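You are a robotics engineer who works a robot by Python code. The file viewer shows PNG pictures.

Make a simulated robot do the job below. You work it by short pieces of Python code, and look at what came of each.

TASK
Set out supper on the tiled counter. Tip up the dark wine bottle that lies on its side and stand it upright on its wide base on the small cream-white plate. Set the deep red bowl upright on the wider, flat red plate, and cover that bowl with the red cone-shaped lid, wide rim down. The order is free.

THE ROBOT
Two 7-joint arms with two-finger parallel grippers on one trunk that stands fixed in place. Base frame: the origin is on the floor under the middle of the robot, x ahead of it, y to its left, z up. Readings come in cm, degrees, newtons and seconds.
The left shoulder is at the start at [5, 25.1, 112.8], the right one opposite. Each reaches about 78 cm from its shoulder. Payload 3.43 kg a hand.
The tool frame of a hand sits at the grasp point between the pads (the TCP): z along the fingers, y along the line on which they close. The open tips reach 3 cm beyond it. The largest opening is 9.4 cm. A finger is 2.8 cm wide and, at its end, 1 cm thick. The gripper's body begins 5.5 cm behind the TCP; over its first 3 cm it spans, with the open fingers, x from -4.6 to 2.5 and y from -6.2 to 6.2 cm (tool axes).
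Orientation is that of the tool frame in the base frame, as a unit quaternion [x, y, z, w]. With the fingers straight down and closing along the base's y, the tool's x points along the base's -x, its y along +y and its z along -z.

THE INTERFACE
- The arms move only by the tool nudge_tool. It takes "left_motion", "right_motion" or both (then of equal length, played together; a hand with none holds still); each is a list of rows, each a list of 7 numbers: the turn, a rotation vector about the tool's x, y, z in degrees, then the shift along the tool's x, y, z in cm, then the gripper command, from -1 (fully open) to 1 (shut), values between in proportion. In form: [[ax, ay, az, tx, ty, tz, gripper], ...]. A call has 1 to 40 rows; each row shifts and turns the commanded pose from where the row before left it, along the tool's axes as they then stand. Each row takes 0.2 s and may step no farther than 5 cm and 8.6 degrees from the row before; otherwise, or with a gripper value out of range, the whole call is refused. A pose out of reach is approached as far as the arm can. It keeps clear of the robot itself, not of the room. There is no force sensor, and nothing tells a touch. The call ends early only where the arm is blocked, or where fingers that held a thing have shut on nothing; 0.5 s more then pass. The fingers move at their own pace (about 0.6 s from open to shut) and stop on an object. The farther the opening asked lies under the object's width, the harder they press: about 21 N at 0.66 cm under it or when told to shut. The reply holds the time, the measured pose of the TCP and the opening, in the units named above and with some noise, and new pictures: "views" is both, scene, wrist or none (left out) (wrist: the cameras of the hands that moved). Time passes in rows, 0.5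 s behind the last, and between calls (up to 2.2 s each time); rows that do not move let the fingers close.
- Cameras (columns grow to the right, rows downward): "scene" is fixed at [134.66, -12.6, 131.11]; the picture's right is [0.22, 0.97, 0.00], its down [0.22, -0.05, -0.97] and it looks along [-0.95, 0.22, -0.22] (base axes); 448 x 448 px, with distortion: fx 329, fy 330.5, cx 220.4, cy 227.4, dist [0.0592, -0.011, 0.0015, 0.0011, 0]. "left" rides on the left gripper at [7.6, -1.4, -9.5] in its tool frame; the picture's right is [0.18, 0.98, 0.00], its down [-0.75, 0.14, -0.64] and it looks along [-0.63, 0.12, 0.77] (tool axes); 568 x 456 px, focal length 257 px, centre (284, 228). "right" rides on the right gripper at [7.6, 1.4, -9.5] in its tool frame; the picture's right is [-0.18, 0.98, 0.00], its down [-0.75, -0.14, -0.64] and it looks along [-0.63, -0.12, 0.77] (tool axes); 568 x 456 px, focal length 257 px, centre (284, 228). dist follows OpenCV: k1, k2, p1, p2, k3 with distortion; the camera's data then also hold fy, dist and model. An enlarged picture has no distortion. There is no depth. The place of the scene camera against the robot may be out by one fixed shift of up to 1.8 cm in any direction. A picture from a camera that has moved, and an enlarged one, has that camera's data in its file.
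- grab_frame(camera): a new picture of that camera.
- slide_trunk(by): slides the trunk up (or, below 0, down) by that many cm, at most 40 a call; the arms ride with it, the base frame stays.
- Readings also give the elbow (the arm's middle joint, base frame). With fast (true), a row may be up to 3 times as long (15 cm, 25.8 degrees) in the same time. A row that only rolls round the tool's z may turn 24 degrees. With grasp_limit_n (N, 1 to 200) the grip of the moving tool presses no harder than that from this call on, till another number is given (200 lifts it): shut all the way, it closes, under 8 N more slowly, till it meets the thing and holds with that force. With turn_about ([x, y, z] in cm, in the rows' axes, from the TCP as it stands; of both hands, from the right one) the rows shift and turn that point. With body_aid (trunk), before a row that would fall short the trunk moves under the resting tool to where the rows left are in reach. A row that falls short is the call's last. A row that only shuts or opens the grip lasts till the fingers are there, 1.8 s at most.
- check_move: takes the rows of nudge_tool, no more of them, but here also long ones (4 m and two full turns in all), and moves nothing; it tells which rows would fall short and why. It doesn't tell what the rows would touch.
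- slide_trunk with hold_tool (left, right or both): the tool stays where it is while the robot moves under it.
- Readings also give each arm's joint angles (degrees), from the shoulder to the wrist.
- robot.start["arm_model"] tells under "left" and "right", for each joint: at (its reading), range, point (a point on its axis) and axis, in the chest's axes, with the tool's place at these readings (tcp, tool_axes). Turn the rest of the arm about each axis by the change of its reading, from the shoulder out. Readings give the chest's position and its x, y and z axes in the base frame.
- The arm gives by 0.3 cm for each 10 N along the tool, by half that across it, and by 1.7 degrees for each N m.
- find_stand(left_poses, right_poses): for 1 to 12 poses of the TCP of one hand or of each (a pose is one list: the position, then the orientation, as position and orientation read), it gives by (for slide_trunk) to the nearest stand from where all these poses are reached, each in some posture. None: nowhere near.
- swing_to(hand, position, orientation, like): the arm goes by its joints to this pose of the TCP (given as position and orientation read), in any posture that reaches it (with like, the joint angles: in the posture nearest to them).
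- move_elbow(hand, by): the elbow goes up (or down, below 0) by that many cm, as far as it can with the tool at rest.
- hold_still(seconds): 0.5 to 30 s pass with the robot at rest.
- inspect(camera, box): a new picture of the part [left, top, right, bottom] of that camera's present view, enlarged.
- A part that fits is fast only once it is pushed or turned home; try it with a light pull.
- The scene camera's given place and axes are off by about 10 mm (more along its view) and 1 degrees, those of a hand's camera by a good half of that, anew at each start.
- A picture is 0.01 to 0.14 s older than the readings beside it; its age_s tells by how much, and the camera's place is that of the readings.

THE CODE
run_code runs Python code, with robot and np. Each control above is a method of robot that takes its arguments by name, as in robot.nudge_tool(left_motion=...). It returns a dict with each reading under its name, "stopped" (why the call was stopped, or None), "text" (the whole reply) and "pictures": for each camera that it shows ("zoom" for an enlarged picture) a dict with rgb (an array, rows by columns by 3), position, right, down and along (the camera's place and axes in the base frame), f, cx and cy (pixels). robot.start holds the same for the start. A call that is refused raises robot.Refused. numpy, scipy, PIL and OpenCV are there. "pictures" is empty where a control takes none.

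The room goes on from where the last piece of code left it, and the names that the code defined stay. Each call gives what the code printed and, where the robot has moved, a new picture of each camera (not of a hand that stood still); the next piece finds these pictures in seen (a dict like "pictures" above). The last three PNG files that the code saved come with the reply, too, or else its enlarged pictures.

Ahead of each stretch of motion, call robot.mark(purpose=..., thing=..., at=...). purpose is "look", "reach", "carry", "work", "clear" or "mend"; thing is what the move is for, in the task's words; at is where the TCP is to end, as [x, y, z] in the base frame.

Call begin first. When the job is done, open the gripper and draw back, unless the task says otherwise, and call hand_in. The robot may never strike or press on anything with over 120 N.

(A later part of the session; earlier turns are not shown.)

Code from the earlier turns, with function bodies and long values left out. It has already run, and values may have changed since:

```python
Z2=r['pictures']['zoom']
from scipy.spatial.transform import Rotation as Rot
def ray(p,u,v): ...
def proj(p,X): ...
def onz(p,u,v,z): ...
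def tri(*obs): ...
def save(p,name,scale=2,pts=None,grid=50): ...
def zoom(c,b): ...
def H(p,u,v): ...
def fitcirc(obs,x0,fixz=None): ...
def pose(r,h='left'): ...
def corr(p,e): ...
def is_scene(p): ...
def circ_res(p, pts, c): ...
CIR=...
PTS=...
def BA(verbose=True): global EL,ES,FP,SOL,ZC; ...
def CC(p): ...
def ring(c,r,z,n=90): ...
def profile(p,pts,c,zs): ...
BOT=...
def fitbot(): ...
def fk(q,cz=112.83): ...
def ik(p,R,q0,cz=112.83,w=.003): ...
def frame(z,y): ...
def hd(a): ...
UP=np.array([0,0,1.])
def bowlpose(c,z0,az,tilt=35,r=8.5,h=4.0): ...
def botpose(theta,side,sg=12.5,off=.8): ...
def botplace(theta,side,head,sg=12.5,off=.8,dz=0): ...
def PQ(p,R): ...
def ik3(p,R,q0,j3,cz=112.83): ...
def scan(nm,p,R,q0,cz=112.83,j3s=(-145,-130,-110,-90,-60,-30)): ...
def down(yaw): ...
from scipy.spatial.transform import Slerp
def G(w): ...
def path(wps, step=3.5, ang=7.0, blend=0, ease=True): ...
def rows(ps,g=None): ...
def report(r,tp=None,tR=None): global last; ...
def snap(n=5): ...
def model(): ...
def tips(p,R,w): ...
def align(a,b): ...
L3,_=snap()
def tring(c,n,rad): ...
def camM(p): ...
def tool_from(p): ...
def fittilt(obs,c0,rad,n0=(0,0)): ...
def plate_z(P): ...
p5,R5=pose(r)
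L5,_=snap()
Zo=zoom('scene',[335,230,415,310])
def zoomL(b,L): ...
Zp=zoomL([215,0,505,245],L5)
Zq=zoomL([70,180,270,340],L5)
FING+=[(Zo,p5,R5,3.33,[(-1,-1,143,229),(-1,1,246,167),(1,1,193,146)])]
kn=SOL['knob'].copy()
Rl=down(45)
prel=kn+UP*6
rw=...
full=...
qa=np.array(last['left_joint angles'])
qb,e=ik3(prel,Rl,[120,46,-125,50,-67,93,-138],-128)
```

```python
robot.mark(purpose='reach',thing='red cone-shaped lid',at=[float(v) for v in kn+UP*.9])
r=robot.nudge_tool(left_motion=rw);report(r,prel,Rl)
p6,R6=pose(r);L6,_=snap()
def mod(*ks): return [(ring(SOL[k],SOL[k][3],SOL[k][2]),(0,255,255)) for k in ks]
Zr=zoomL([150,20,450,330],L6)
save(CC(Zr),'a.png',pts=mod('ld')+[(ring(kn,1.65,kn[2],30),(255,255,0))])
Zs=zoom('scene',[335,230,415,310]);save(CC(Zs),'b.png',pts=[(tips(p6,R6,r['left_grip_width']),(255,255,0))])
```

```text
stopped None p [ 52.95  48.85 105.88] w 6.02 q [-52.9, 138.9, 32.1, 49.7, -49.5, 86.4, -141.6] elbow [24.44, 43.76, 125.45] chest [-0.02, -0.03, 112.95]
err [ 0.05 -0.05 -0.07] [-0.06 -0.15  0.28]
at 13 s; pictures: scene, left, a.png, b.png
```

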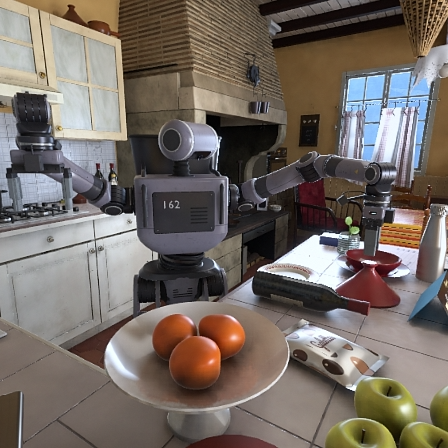

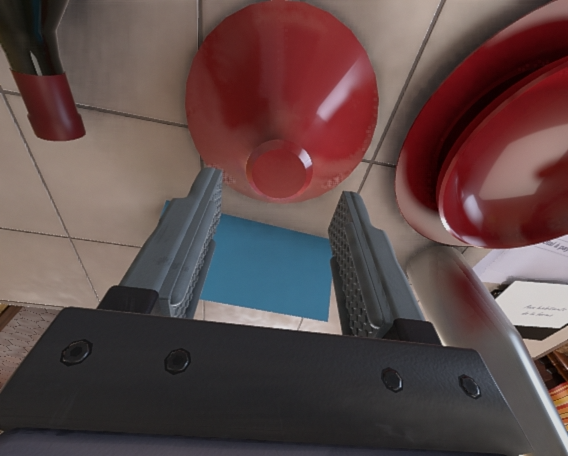

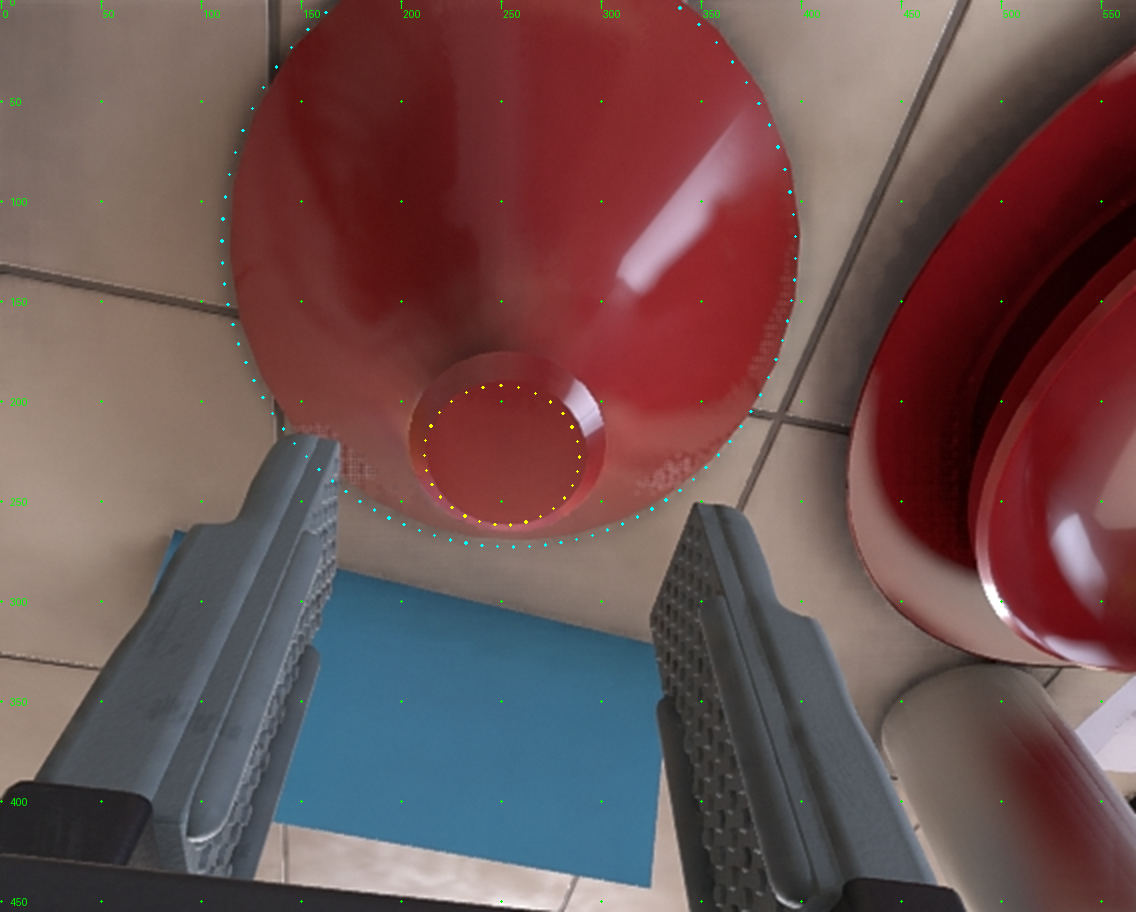

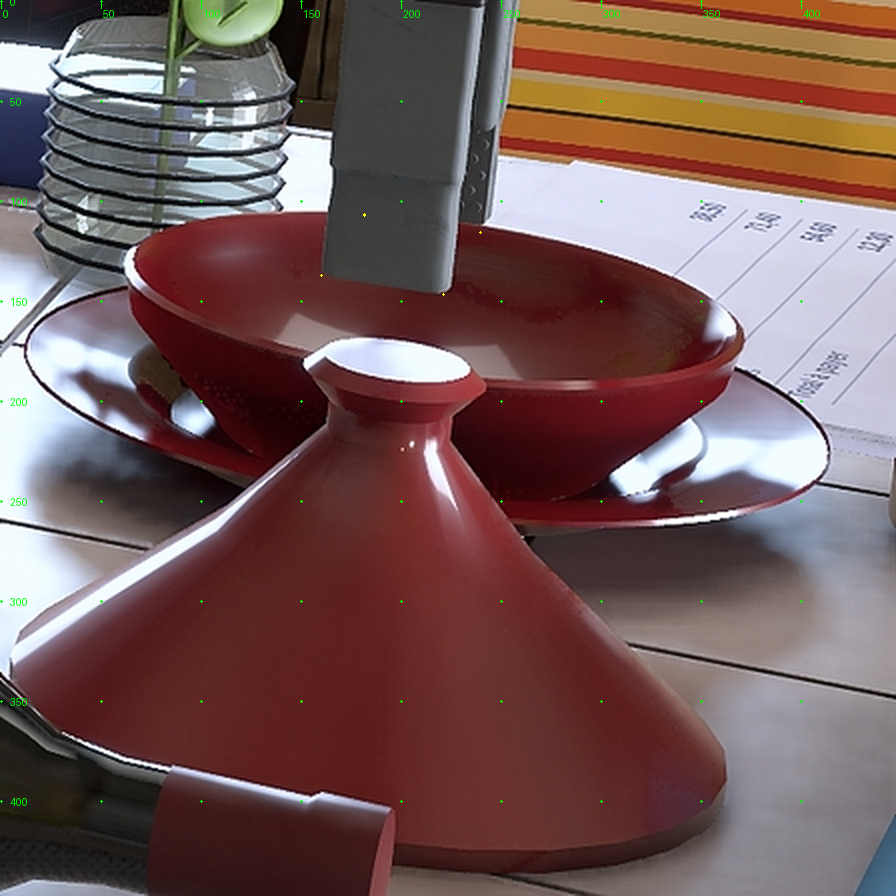

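```python
CIR['ld'][0].append((Zr,[(330,5),(270,88),(237,170),(231,255),(248,355),(280,420),(380,507),(510,540),(620,520),(710,460),(770,375),(800,240),(787,150),(745,65),(700,12)]))
CIR['bw2'][0].append((L6,[(878,410),(890,455),(930,485),(1000,497),(1070,488),(1125,466)]))
PTS['knob'][0].append((Zr,504,452))
BA()
kn=(SOL['knob']+np.r_[SOL['ld'][:2],SOL['knob'][2]])/2
pg=kn+UP*.85;print(pg)
assert np.linalg.norm(pg[:2]-p6[:2])<.4
r=robot.nudge_tool(left_motion=rows(path([(p6,R6,G(6)),(pg,Rl,G(6))],step=2.5))+[[0,0,0,0,0,0,1]]);report(r,pg,Rl)
p7,R7=pose(r);L7,_=snap();save(CC(L7),'a.png',pts=mod('ld','bw2'))
Zt=zoom('scene',[330,230,415,315]);save(CC(Zt),'b.png',pts=mod('ld','bw2'))
```

```text
ES [-0.82 -0.96  2.14 -0.48 -0.23 -0.42] EL [ 0.27 -0.65  0.83 -0.07 -0.27 -0.38] ZC 89.98 +- 0.1 FP [1.39 0.11 2.97] sd first [0.05 0.05 0.07 0.02]
prior None rms 1.01
wp [37.74 30.81 92.1   9.91] rms 0.97
bw [21.63 48.28 94.8   8.74] rms 1.13
rp [35.78 63.28 92.23 11.44] rms 1.82
ld [52.96 48.89 90.69  8.56] rms 1.96
wpw [37.79 30.86 90.49  5.95] rms 1.04
bw2 [35.74 63.1  95.32  8.75] rms 1.77
rp2 [35.78 62.99 92.23 11.5 ] rms 0.94
knob [ 52.86  48.73 100.01] rms 0.76
card [68.84 48.56 90.26] rms 0.26
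t1 [35.23 44.73 89.97] rms 0.78
t2 [71.7  33.   89.99] rms 1.23
pk1 [66.14 22.1  92.17] rms 0.36
steel [ 46.29  75.97 114.68] rms 0.44
fing None rms 1.47
[ 52.91  48.81 100.86]
stopped None p [ 52.8   48.73 101.15] w 4.24 q [-55.8, 136.8, 31.1, 55.0, -50.4, 79.5, -140.2] elbow [24.48, 44.6, 124.17] chest [-0.02, -0.03, 112.95]
err [-0.11 -0.08  0.29] [ 0.11  0.04 -0.23]
at 16 s; pictures: scene, left, a.png, b.png
```

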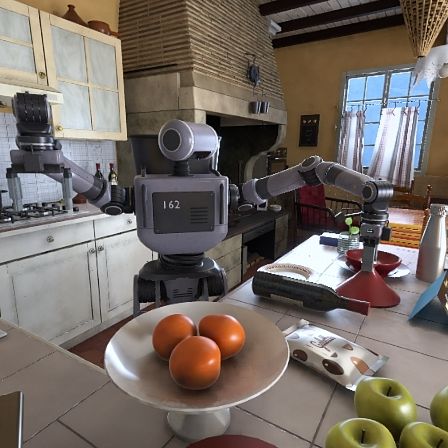

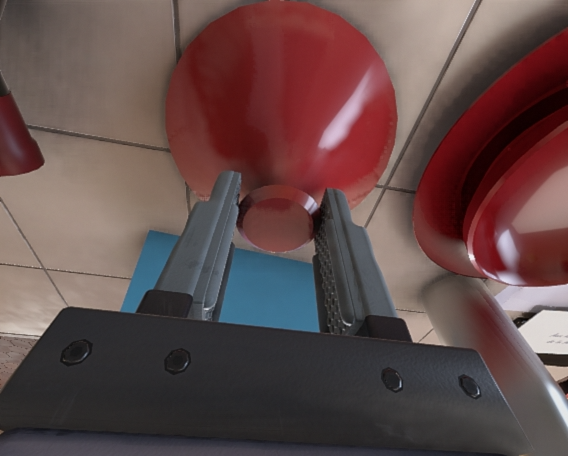

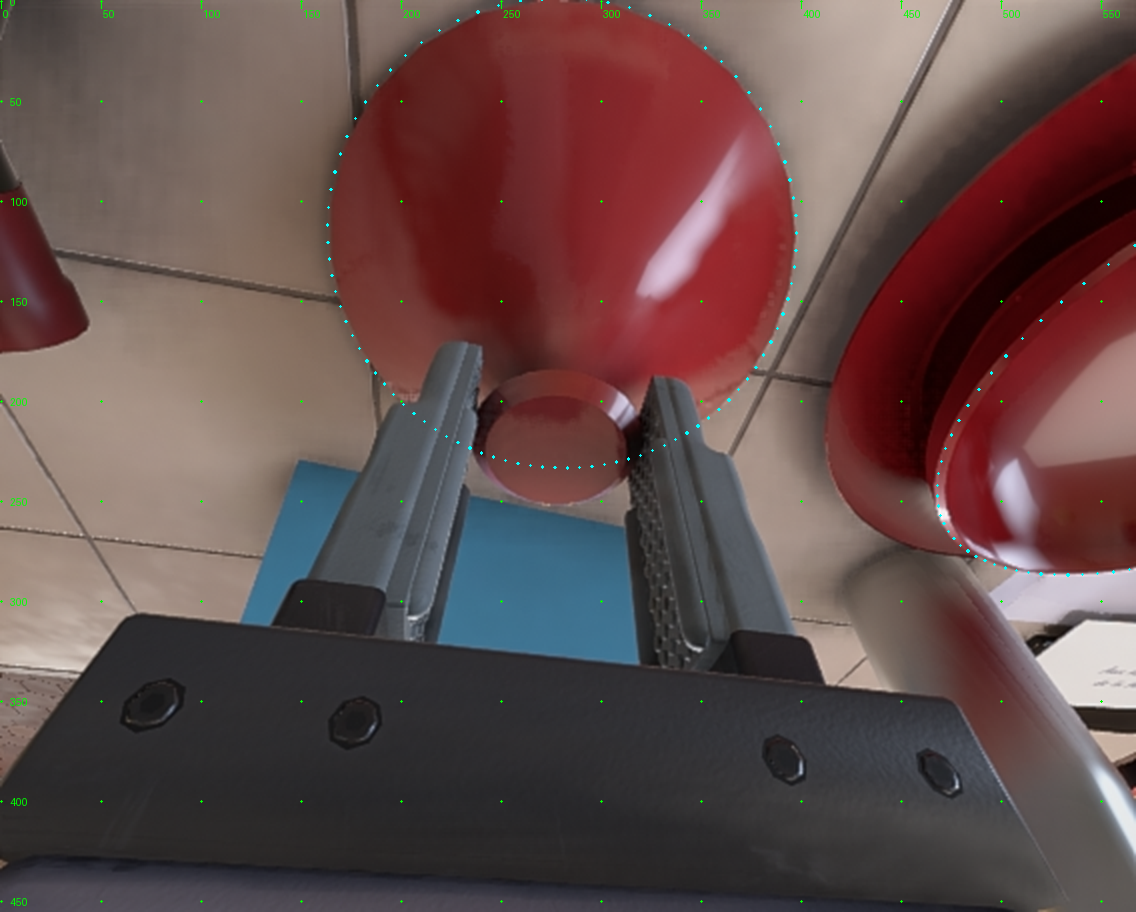

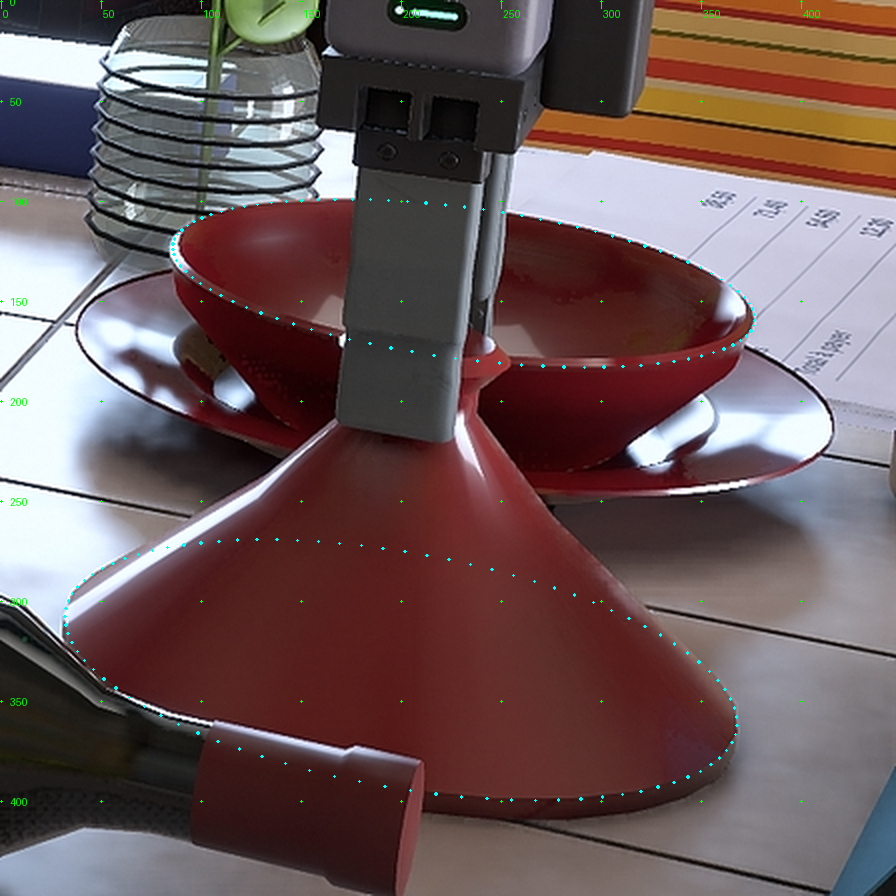

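```python
off=np.array([52.92,48.85])-p7[:2]
pl=np.r_[SOL['bw2'][:2]-off,p7[2]+SOL['bw2'][2]-ZC];hov=pl+UP*1.1
ps=path([(p7,R7,1),(np.r_[p7[:2]+[-.6,.5],pl[2]+3],Rl,1),(pl+UP*3,Rl,1),(hov,Rl,1)],step=2.5,blend=2)
rw=rows(ps);c=robot.check_move(left_motion=rw)['text'];print(len(rw),c)
assert c.startswith('every')
robot.mark(purpose='carry',thing='red cone-shaped lid',at=[float(v) for v in pl])
r=robot.nudge_tool(left_motion=rw);report(r,hov,Rl)
p8,R8=pose(r);L8,_=snap()
ex=[(ring(SOL['ld'],SOL['ld'][3],SOL['ld'][2])+p8-p7,(255,255,0))]
save(CC(L8),'a.png',pts=mod('bw2','rp2')+ex)
Zu=zoom('scene',[335,215,415,295]);save(CC(Zu),'b.png',pts=mod('bw2')+ex)
```

```text
15 every row is in reach
stopped None p [ 35.72  63.21 107.32] w 4.24 q [-12.3, 108.3, 14.5, 68.1, -73.9, 98.1, -151.2] elbow [8.96, 53.33, 122.05] chest [0.12, -0.06, 112.72]
err [ 0.1   0.23 -0.27] [-0.04  0.11  0.18]
at 19 s; pictures: scene, left, a.png, b.png
```

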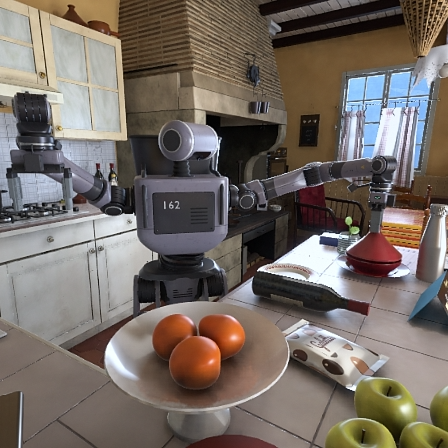

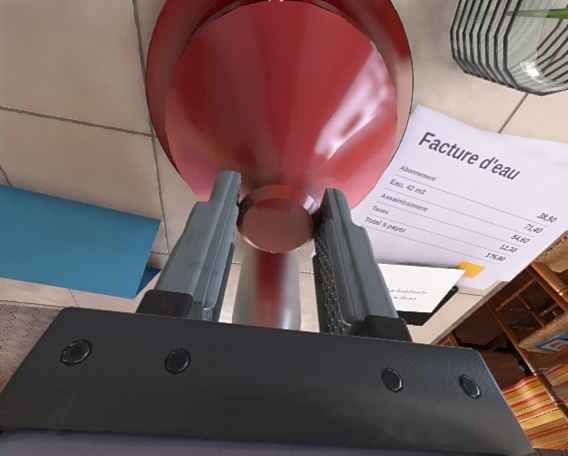

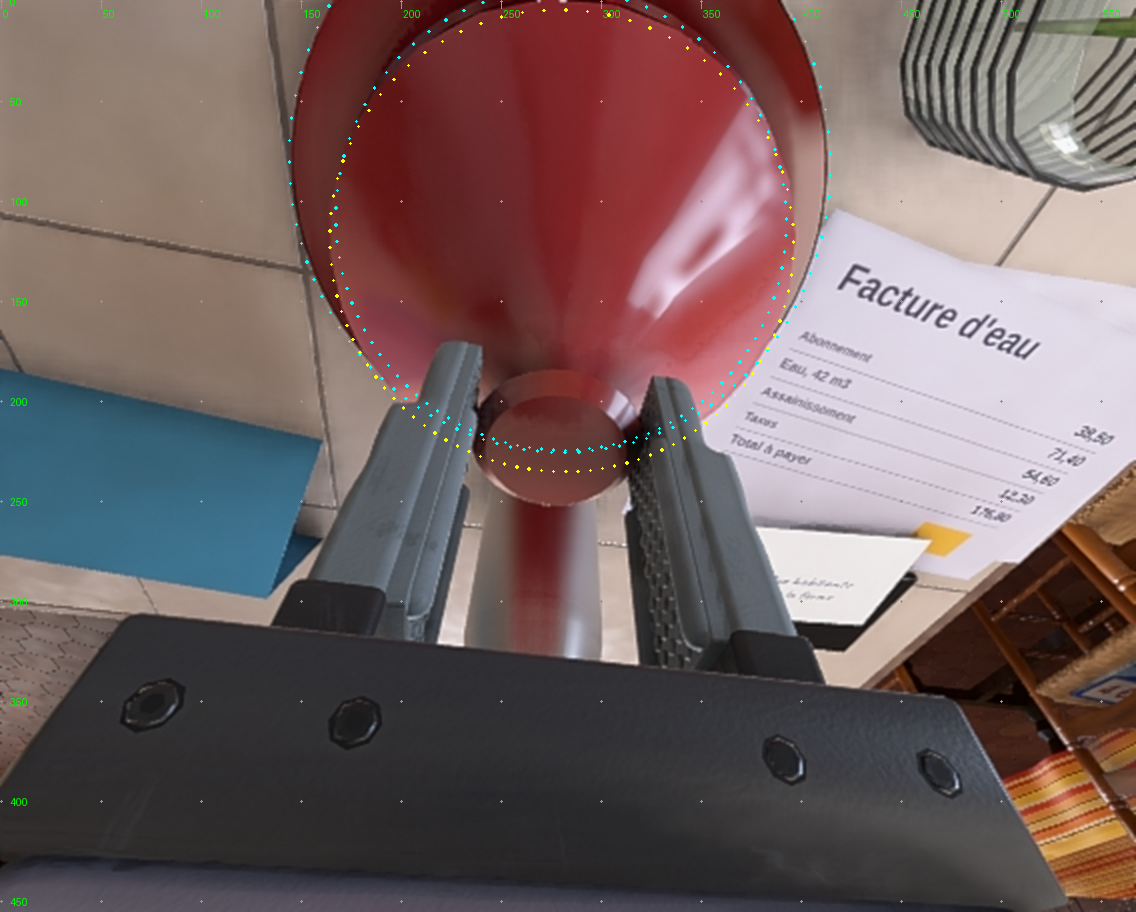

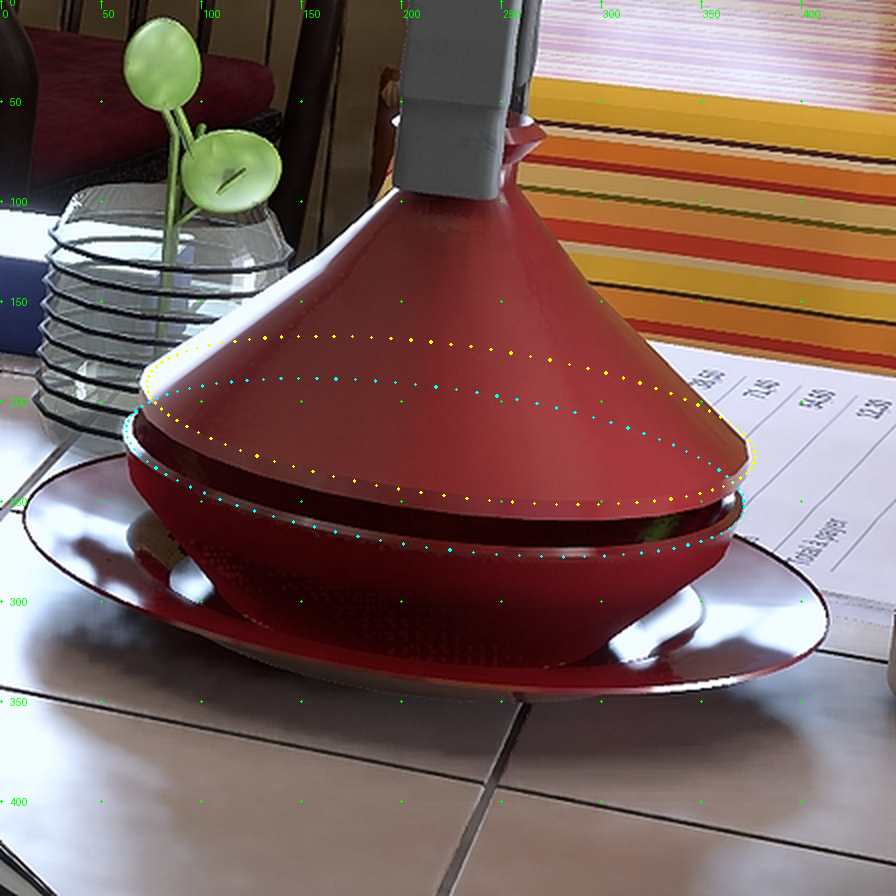

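```python
pl2=p8+[-.04,-.15,-.97]
r=robot.nudge_tool(left_motion=rows(path([(p8,R8,1),(pl2,R8,1)],step=.7)));report(r,pl2,R8)
p9,R9=pose(r)
Zv=zoom('scene',[335,215,415,295]);save(CC(Zv),'b.png',grid=0)
```

```text
stopped None p [ 35.57  62.89 106.51] w 4.24 q [-11.1, 106.9, 13.6, 69.8, -75.0, 97.6, -150.3] elbow [8.83, 53.2, 121.38] chest [0.11, -0.06, 112.72]
err [-0.11 -0.17  0.16] [0. 0. 0.]
at 20 s; pictures: scene, left, b.png
```

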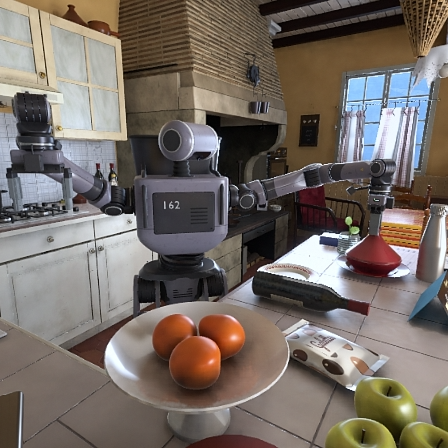

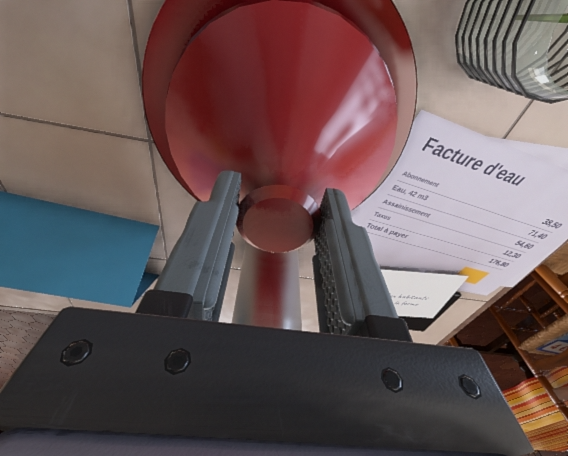

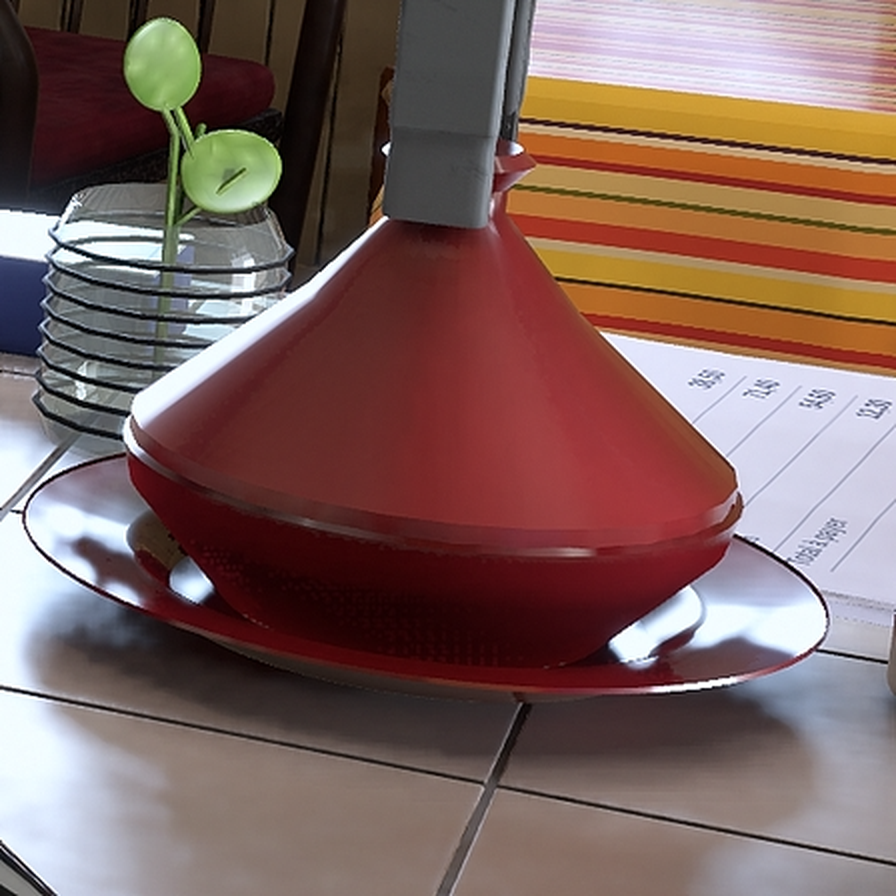

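```python
BX=fitbot()
def botpose(theta,phi,sg=12.5,off=1.0):
    u=hd(np.degrees(BX[3]));l=np.cross(UP,u);t=np.radians(theta);f=np.radians(phi)
    w=UP*np.cos(f)+l*np.sin(f)
    z=-w*np.cos(t)-u*np.sin(t);y=np.cross(w,u)
    return BX[:3]+u*sg+w*off,frame(z,y)
for th_,ph_ in((0,0),(0,10),(0,15),(10,15),(-10,0),(-10,10)):
    p,R=botpose(th_,ph_);pp=p-R.apply([0,0,8])
    up=p9+UP*5
    W=[(p9,R9,-1),(up,R9,-1),(pp+UP*2,R,-1),(pp,R,-1),(p,R,-1),(p+UP*10,R,-1)]
    print(th_,ph_,'cam x',R.apply([1,0,0]),robot.check_move(left_motion=rows(W))['text'])
```

```text
bottle [46.63 17.39 93.67  0.79  3.61 29.78] 45.51442909138029 0.0796994844954111
0 0 cam x [-0.7  -0.71  0.  ] left hand would fall short: row 2, 3, 4, 5 (row 2: joint 1, 2 at its end (1 is at the shoulder); short by 1.0 cm and 0.0 degrees; another posture of the arm reaches the last pose; with body_aid the robot looks for a place from which the rows are in reach)
0 10 cam x [-0.7  -0.71  0.  ] every row is in reach
0 15 cam x [-0.7  -0.71 -0.  ] every row is in reach
10 15 cam x [-0.72 -0.67  0.17] every row is in reach
-10 0 cam x [-0.69 -0.7  -0.17] left hand would fall short: row 4, 5 (row 4: joint 1, 2 at its end (1 is at the shoulder); short by 4.0 cm and 0.0 degrees; another posture of the arm reaches the last pose; with body_aid the robot looks for a place from which the rows are in reach)
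-10 10 cam x [-0.67 -0.72 -0.17] every row is in reach
at 20 s; pictures: scene
```

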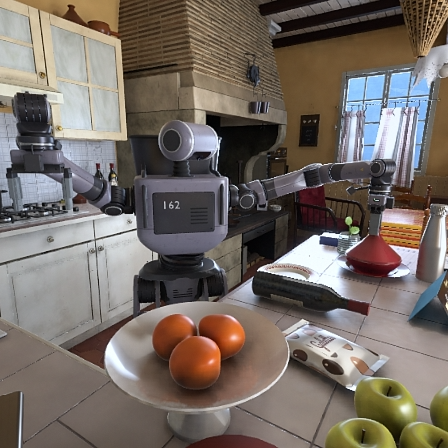

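```python
TH,PH,SG,OFF=12,13,12.3,1.2
pgb,Rgb=botpose(TH,PH,SG,OFF);ppb=pgb-Rgb.apply([0,0,8])
def reachW():
    up=p9+UP*4.5
    return [(p9,R9,-1),(up,R9,-1),(ppb+UP*3+[-1,1,0],Rgb,-1),(ppb,Rgb,-1),(pgb,Rgb,-1)]
def carryW(pa,Ra,pf,Rf):
    sl=Slerp([0,1],Rot.concatenate([Ra,Rf]))
    return [(pa,Ra,1),(pa+[-.5,.5,5],Ra,1),(np.r_[pa[:2]*.75+pf[:2]*.25+[0,2],pf[2]+4.5],sl(.35),1),(np.r_[pa[:2]*.35+pf[:2]*.65+[0,1],pf[2]+6],sl(.72),1),(pf+UP*4.5,Rf,1),(pf+UP*2,Rf,1)]
print('tips',(pgb+Rgb.apply([[x,y,3] for x in(-1.4,1.4) for y in(-5.8,5.8)]))-[0,0,ZC])
for head in(-40,-50,-60,-70):
    pf,Rf=botplace(TH,1,head,SG,OFF)
    ps=path(carryW(pgb,Rgb,pf,Rf),step=2.5,ang=6.5,blend=2)
    print(head,len(ps),np.degrees((Rgb.inv()*Rf).magnitude()),robot.check_move(left_motion=rows(reachW())+rows(ps)+rows([ps[-1],(pf,Rf,1),(pf-Rf.apply([0,0,9]),Rf,-1)]))['text'])
```

```text
tips [[60.12 22.42  3.02]
 [52.06 30.34  0.41]
 [58.11 20.56  3.59]
 [50.05 28.48  0.98]]
-40 23 110.47307637018599 left hand would fall short: row 22, 23, 24, 25, 26, 27, 28 (row 22: joint 7 at its end (1 is at the shoulder); short by 0.7 cm and 3.0 degrees; another posture of the arm reaches the last pose; with body_aid the robot looks for a place from which the rows are in reach)
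-50 24 115.77649690770563 left hand would fall short: row 21, 22, 23, 24, 25, 26, 27, 28, 29 (row 21: joint 7 at its end (1 is at the shoulder); short by 0.4 cm and 2.0 degrees; another posture of the arm reaches the last pose; with body_aid the robot looks for a place from which the rows are in reach)
-60 25 121.46217016055112 left hand would fall short: row 20, 21, 22, 23, 24, 25, 26, 27, 28, 29, 30 (row 20: joint 1, 7 at its end (1 is at the shoulder); short by 0.5 cm and 4.0 degrees; another posture of the arm reaches the last pose; with body_aid the robot looks for a place from which the rows are in reach)
-70 26 127.46976824064856 left hand would fall short: row 19, 20, 21, 22, 23, 24, 25, 26, 27, 28, 29, 30, 31 (row 19: joint 1, 7 at its end (1 is at the shoulder); short by 0.4 cm and 3.0 degrees; another posture of the arm reaches the last pose; with body_aid the robot looks for a place from which the rows are in reach)
at 20 s; pictures: scene
```

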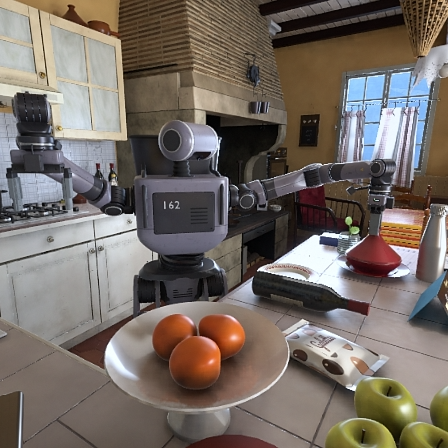

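```python
qn=np.array(last['left_joint angles'])
qg,e=ik(pgb+[-.5,.5,5],Rgb,np.array([-58,140,42,70,-50,75,-120.]));print(qg,e)
for head in(-50,-60,-70):
    pf,Rf=botplace(TH,1,head,SG,OFF)
    qf,e=ik(pf+UP*4.5,Rf,np.array([-15,125,-25,120,-120,-55,-150.]));print(head,qf,e)
    W=[(pgb,Rgb,1)]
    for t in np.linspace(0,1,9):
        a,B,_=fk(qg+(qf-qg)*t);W.append((a,Rot.from_matrix(B),1))
    if head==-60:
        uT=Rgb.inv().apply(hd(45.5))
        for a,B,_ in W: print(a,B.apply(uT))
    W.append((pf,Rf,1))
    ps=path(W,step=3,ang=7,blend=1)
    print(len(ps),robot.check_move(left_motion=rows(reachW())+rows(ps))['text'])
FL=Rot.from_euler('z',180,degrees=True)
Rg2=Rgb*FL
def reachW2():
    up=p9+UP*4.5;b=ppb+UP*3+[-1,1,0];sl=Slerp([0,1],Rot.concatenate([R9,Rgb]))
    return [(p9,R9,-1),(up,R9,-1)]+[(up+(b-up)*t,sl(t)*Rot.from_euler('z',-180*t,degrees=True),-1) for t in(.5,1)]+[(ppb,Rg2,-1),(pgb,Rg2,-1)]
for head in(-30,-40,-50,-60,-70):
    pf,Rf=botplace(TH,-1,head,SG,OFF)
    ps=path(carryW(pgb,Rg2,pf,Rf),step=2.5,ang=6.5,blend=2)
    print('flip',head,len(ps),robot.check_move(left_motion=rows(reachW2())+rows(ps)+rows([ps[-1],(pf,Rf,1),(pf-Rf.apply([0,0,9]),Rf,-1)]))['text'])
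```

```text
[ -61.65  143.49   48.34   70.4   -43.12   70.45 -118.61] 0.0001745454926272825
-50 [  -1.7   137.59  -38.68  128.59 -116.36  -54.44 -149.67] 0.0008693125519257917
24 left hand would fall short: row 20, 21, 22, 23, 24, 25, 26, 27 (row 20: joint 7 at its end (1 is at the shoulder); short by 0.4 cm and 2.0 degrees; another posture of the arm reaches the last pose; with body_aid the robot looks for a place from which the rows are in reach)
-60 [  -7.3   136.48  -34.37  120.83 -126.25  -62.27 -143.17] 0.0006658134970469597
[55.05 26.36 94.84] [0.7  0.71 0.  ]
[54.55 26.86 99.84] [0.7  0.71 0.  ]
[57.68 31.47 99.6 ] [0.69 0.64 0.33]
[ 59.76  35.41 100.85] [0.63 0.48 0.61]
[ 60.36  37.94 102.7 ] [0.54 0.28 0.79]
[ 59.21  38.85 104.32] [0.43 0.09 0.9 ]
[ 56.2   38.31 105.32] [ 0.31 -0.06  0.95]
[ 51.35  36.69 105.79] [ 0.19 -0.13  0.97]
[ 44.88  34.39 106.24] [ 0.08 -0.11  0.99]
[ 37.19  31.9  107.29] [-0. -0.  1.]
25 left hand would fall short: row 20, 21, 22, 23, 24, 25 (row 20: joint 7 at its end (1 is at the shoulder); short by 0.8 cm and 3.0 degrees; another posture of the arm reaches the last pose; with body_aid the robot looks for a place from which the rows are in reach)
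-70 [ -13.74  135.58  -28.86  113.02 -133.78  -70.5  -138.94] 0.0008174924881063318
27 left hand would fall short: row 21, 22, 23, 24, 25, 26, 27, 28, 29, 30 (row 21: joint 1, 7 at its end (1 is at the shoulder); short by 2.0 cm and 7.0 degrees; another posture of the arm reaches the last pose; with body_aid the robot looks for a place from which the rows are in reach)
flip -30 23 every row is in reach
flip -40 23 every row is in reach
flip -50 24 every row is in reach
flip -60 25 every row is in reach
flip -70 26 every row is in reach
at 20 s; pictures: scene
```

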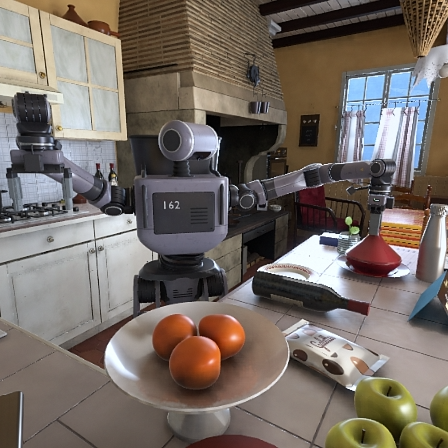

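```python
TH,PH,SG,OFF=12,12,12.3,1.25
pgb,Rgb=botpose(TH,PH,SG,OFF);Rg2=Rgb*FL;ppb=pgb-Rgb.apply([0,0,8])
up=p9+UP*5;g=G(9.2)
rw1=[[0,0,0,0,0,0,G(5.5)]]+rows(path([(p9,R9,G(5.5)),(up,R9,G(7))],step=2.5))
def reach2(a,A):
    b=ppb-Rgb.apply([0,0,4]);sl=Slerp([0,1],Rot.concatenate([A,Rgb]));Rz=lambda t:sl(t)*Rot.from_euler('z',-180*t,degrees=True)
    return path([(a,A,g),((a+b)/2+UP*1.5,Rz(.45),g),(b,Rz(.9),g),(ppb,Rg2,g)],step=3.5,ang=8.3,blend=2)
pf,Rf=botplace(TH,-1,-45,SG,OFF)
c=robot.check_move(left_motion=rw1+rows(reach2(up,R9))+rows([(ppb,Rg2,g)]+carryW(pgb,Rg2,pf,Rf)))['text'];print(c)
assert c.startswith('every')
robot.mark(purpose='clear',thing='red cone-shaped lid',at=[float(v) for v in up])
r=robot.nudge_tool(left_motion=rw1);report(r,up,R9)
assert r['stopped'] is None and r['left_grip_width']>5
La,_=snap(2)
robot.mark(purpose='reach',thing='dark wine bottle',at=[float(v) for v in pgb])
r=robot.nudge_tool(left_motion=rows(reach2(*pose(r))));report(r,ppb,Rg2)
p10,R10=pose(r);L10,_=snap()
def botpts(b,u):
    A=align(UP+[1e-7,0,0],u)
    return np.concatenate([b+A.apply(ring([0,0],rr,h,40)) for rr,h in((3.61,.5),(3.61,6),(3.61,12),(3.61,18),(1.55,29.8))])
save(CC(L10),'a.png',pts=[(botpts(BX[:3],hd(np.degrees(BX[3]))),(255,255,0))]+mod('wp','wpw'))
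Zw=zoom('scene',[335,215,415,295]);save(CC(Zw),'b.png',grid=0)
```

```text
every row is in reach
stopped None p [ 35.65  63.01 111.68] w 7.1 q [-13.2, 113.3, 16.5, 63.5, -70.4, 101.8, -153.2] elbow [9.67, 52.05, 124.35] chest [0.1, -0.09, 112.72]
err [0.08 0.12 0.17] [ 0.   -0.    0.11]
stopped None p [ 55.05  28.62 102.41] w 9.24 q [-56.8, 146.8, 40.4, 65.6, -35.2, 73.6, 56.0] elbow [27.25, 40.18, 125.66] chest [0.09, 0.06, 112.88]
err [-0.01 -0.06 -0.14] [ 0.03 -0.06  0.07]
at 27 s; pictures: scene, left, a.png, b.png
```

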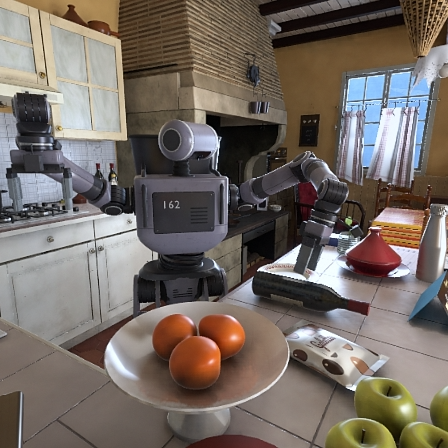

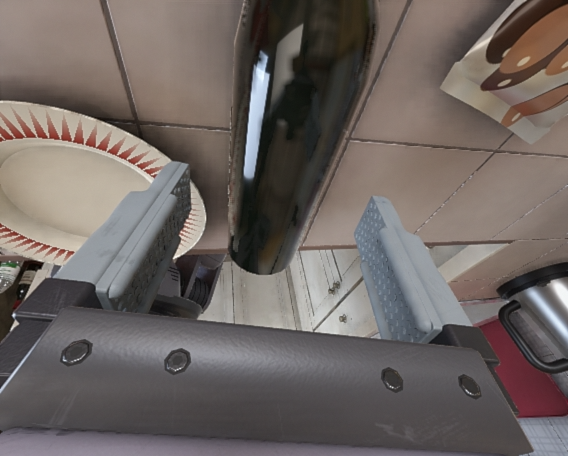

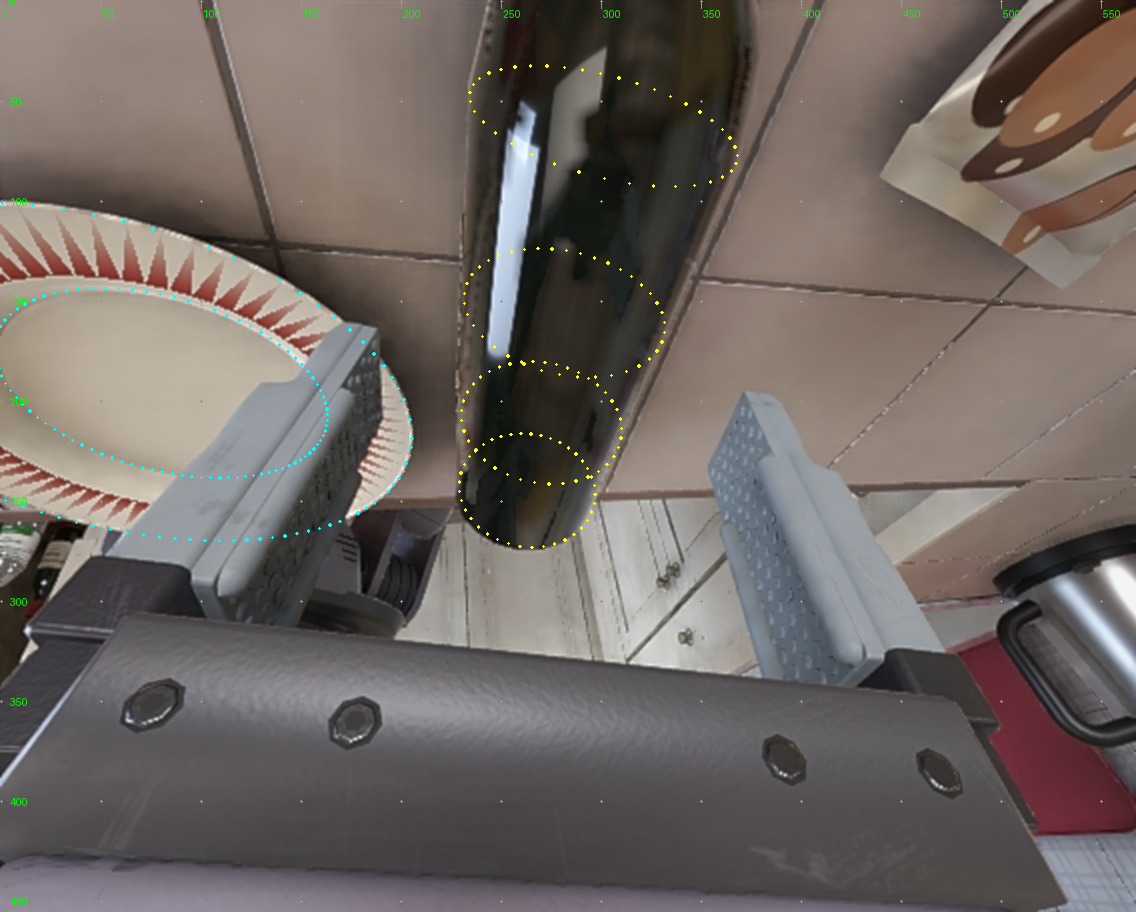

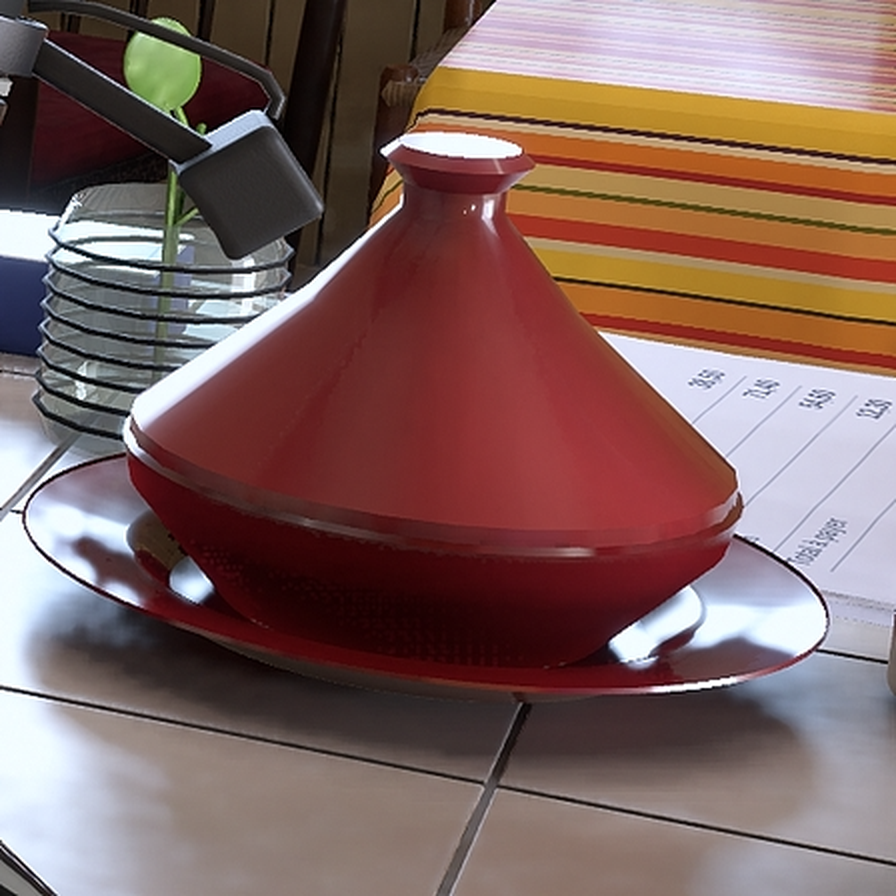

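```python
BOT.append((L10,[(467,100),(461,250),(456,400),(456,490),(745,140),(690,280),(640,400),(603,490)]))
BX=fitbot()
pgb,Rgb=botpose(TH,PH,SG,OFF);Rg2=Rgb*FL
print(pgb,R10.inv().apply(pgb-p10),(pgb+Rgb.apply([[x,y,3] for x in(-1.4,1.4) for y in(-5.72,5.72)]))[:,2]-ZC)
rw=rows(path([(p10,R10,g),(pgb,Rg2,g)],step=2.5))
c=robot.check_move(left_motion=rw)['text'];print(c);assert c.startswith('every')
r=robot.nudge_tool(left_motion=rw+[[0,0,0,0,0,0,1]]);report(r,pgb,Rg2)
p11,R11=pose(r);L11,_=snap()
ub=hd(np.degrees(BX[3]))
save(CC(L11),'a.png',pts=[(botpts(BX[:3],ub),(255,255,0))])
Zx=zoom('scene',[245,205,375,335]);save(CC(Zx),'b.png',pts=[(botpts(BX[:3],ub),(255,255,0))])
```

```text
bottle [46.59 17.41 93.68  0.79  3.64 29.79] 45.468782138237366 0.08577330967903984
[55.03 26.36 94.9 ] [-0.01 -0.03  7.84] [2.96 0.58 3.53 1.15]
every row is in reach
stopped None p [54.91 26.12 94.9 ] w 7.55 q [-65.9, 146.7, 44.3, 69.1, -40.6, 64.8, 59.2] elbow [28.95, 40.34, 121.89] chest [0.1, 0.06, 112.88]
err [-0.12 -0.24 -0.  ] [ 0.02  0.28 -0.08]
at 30 s; pictures: scene, left, a.png, b.png
```

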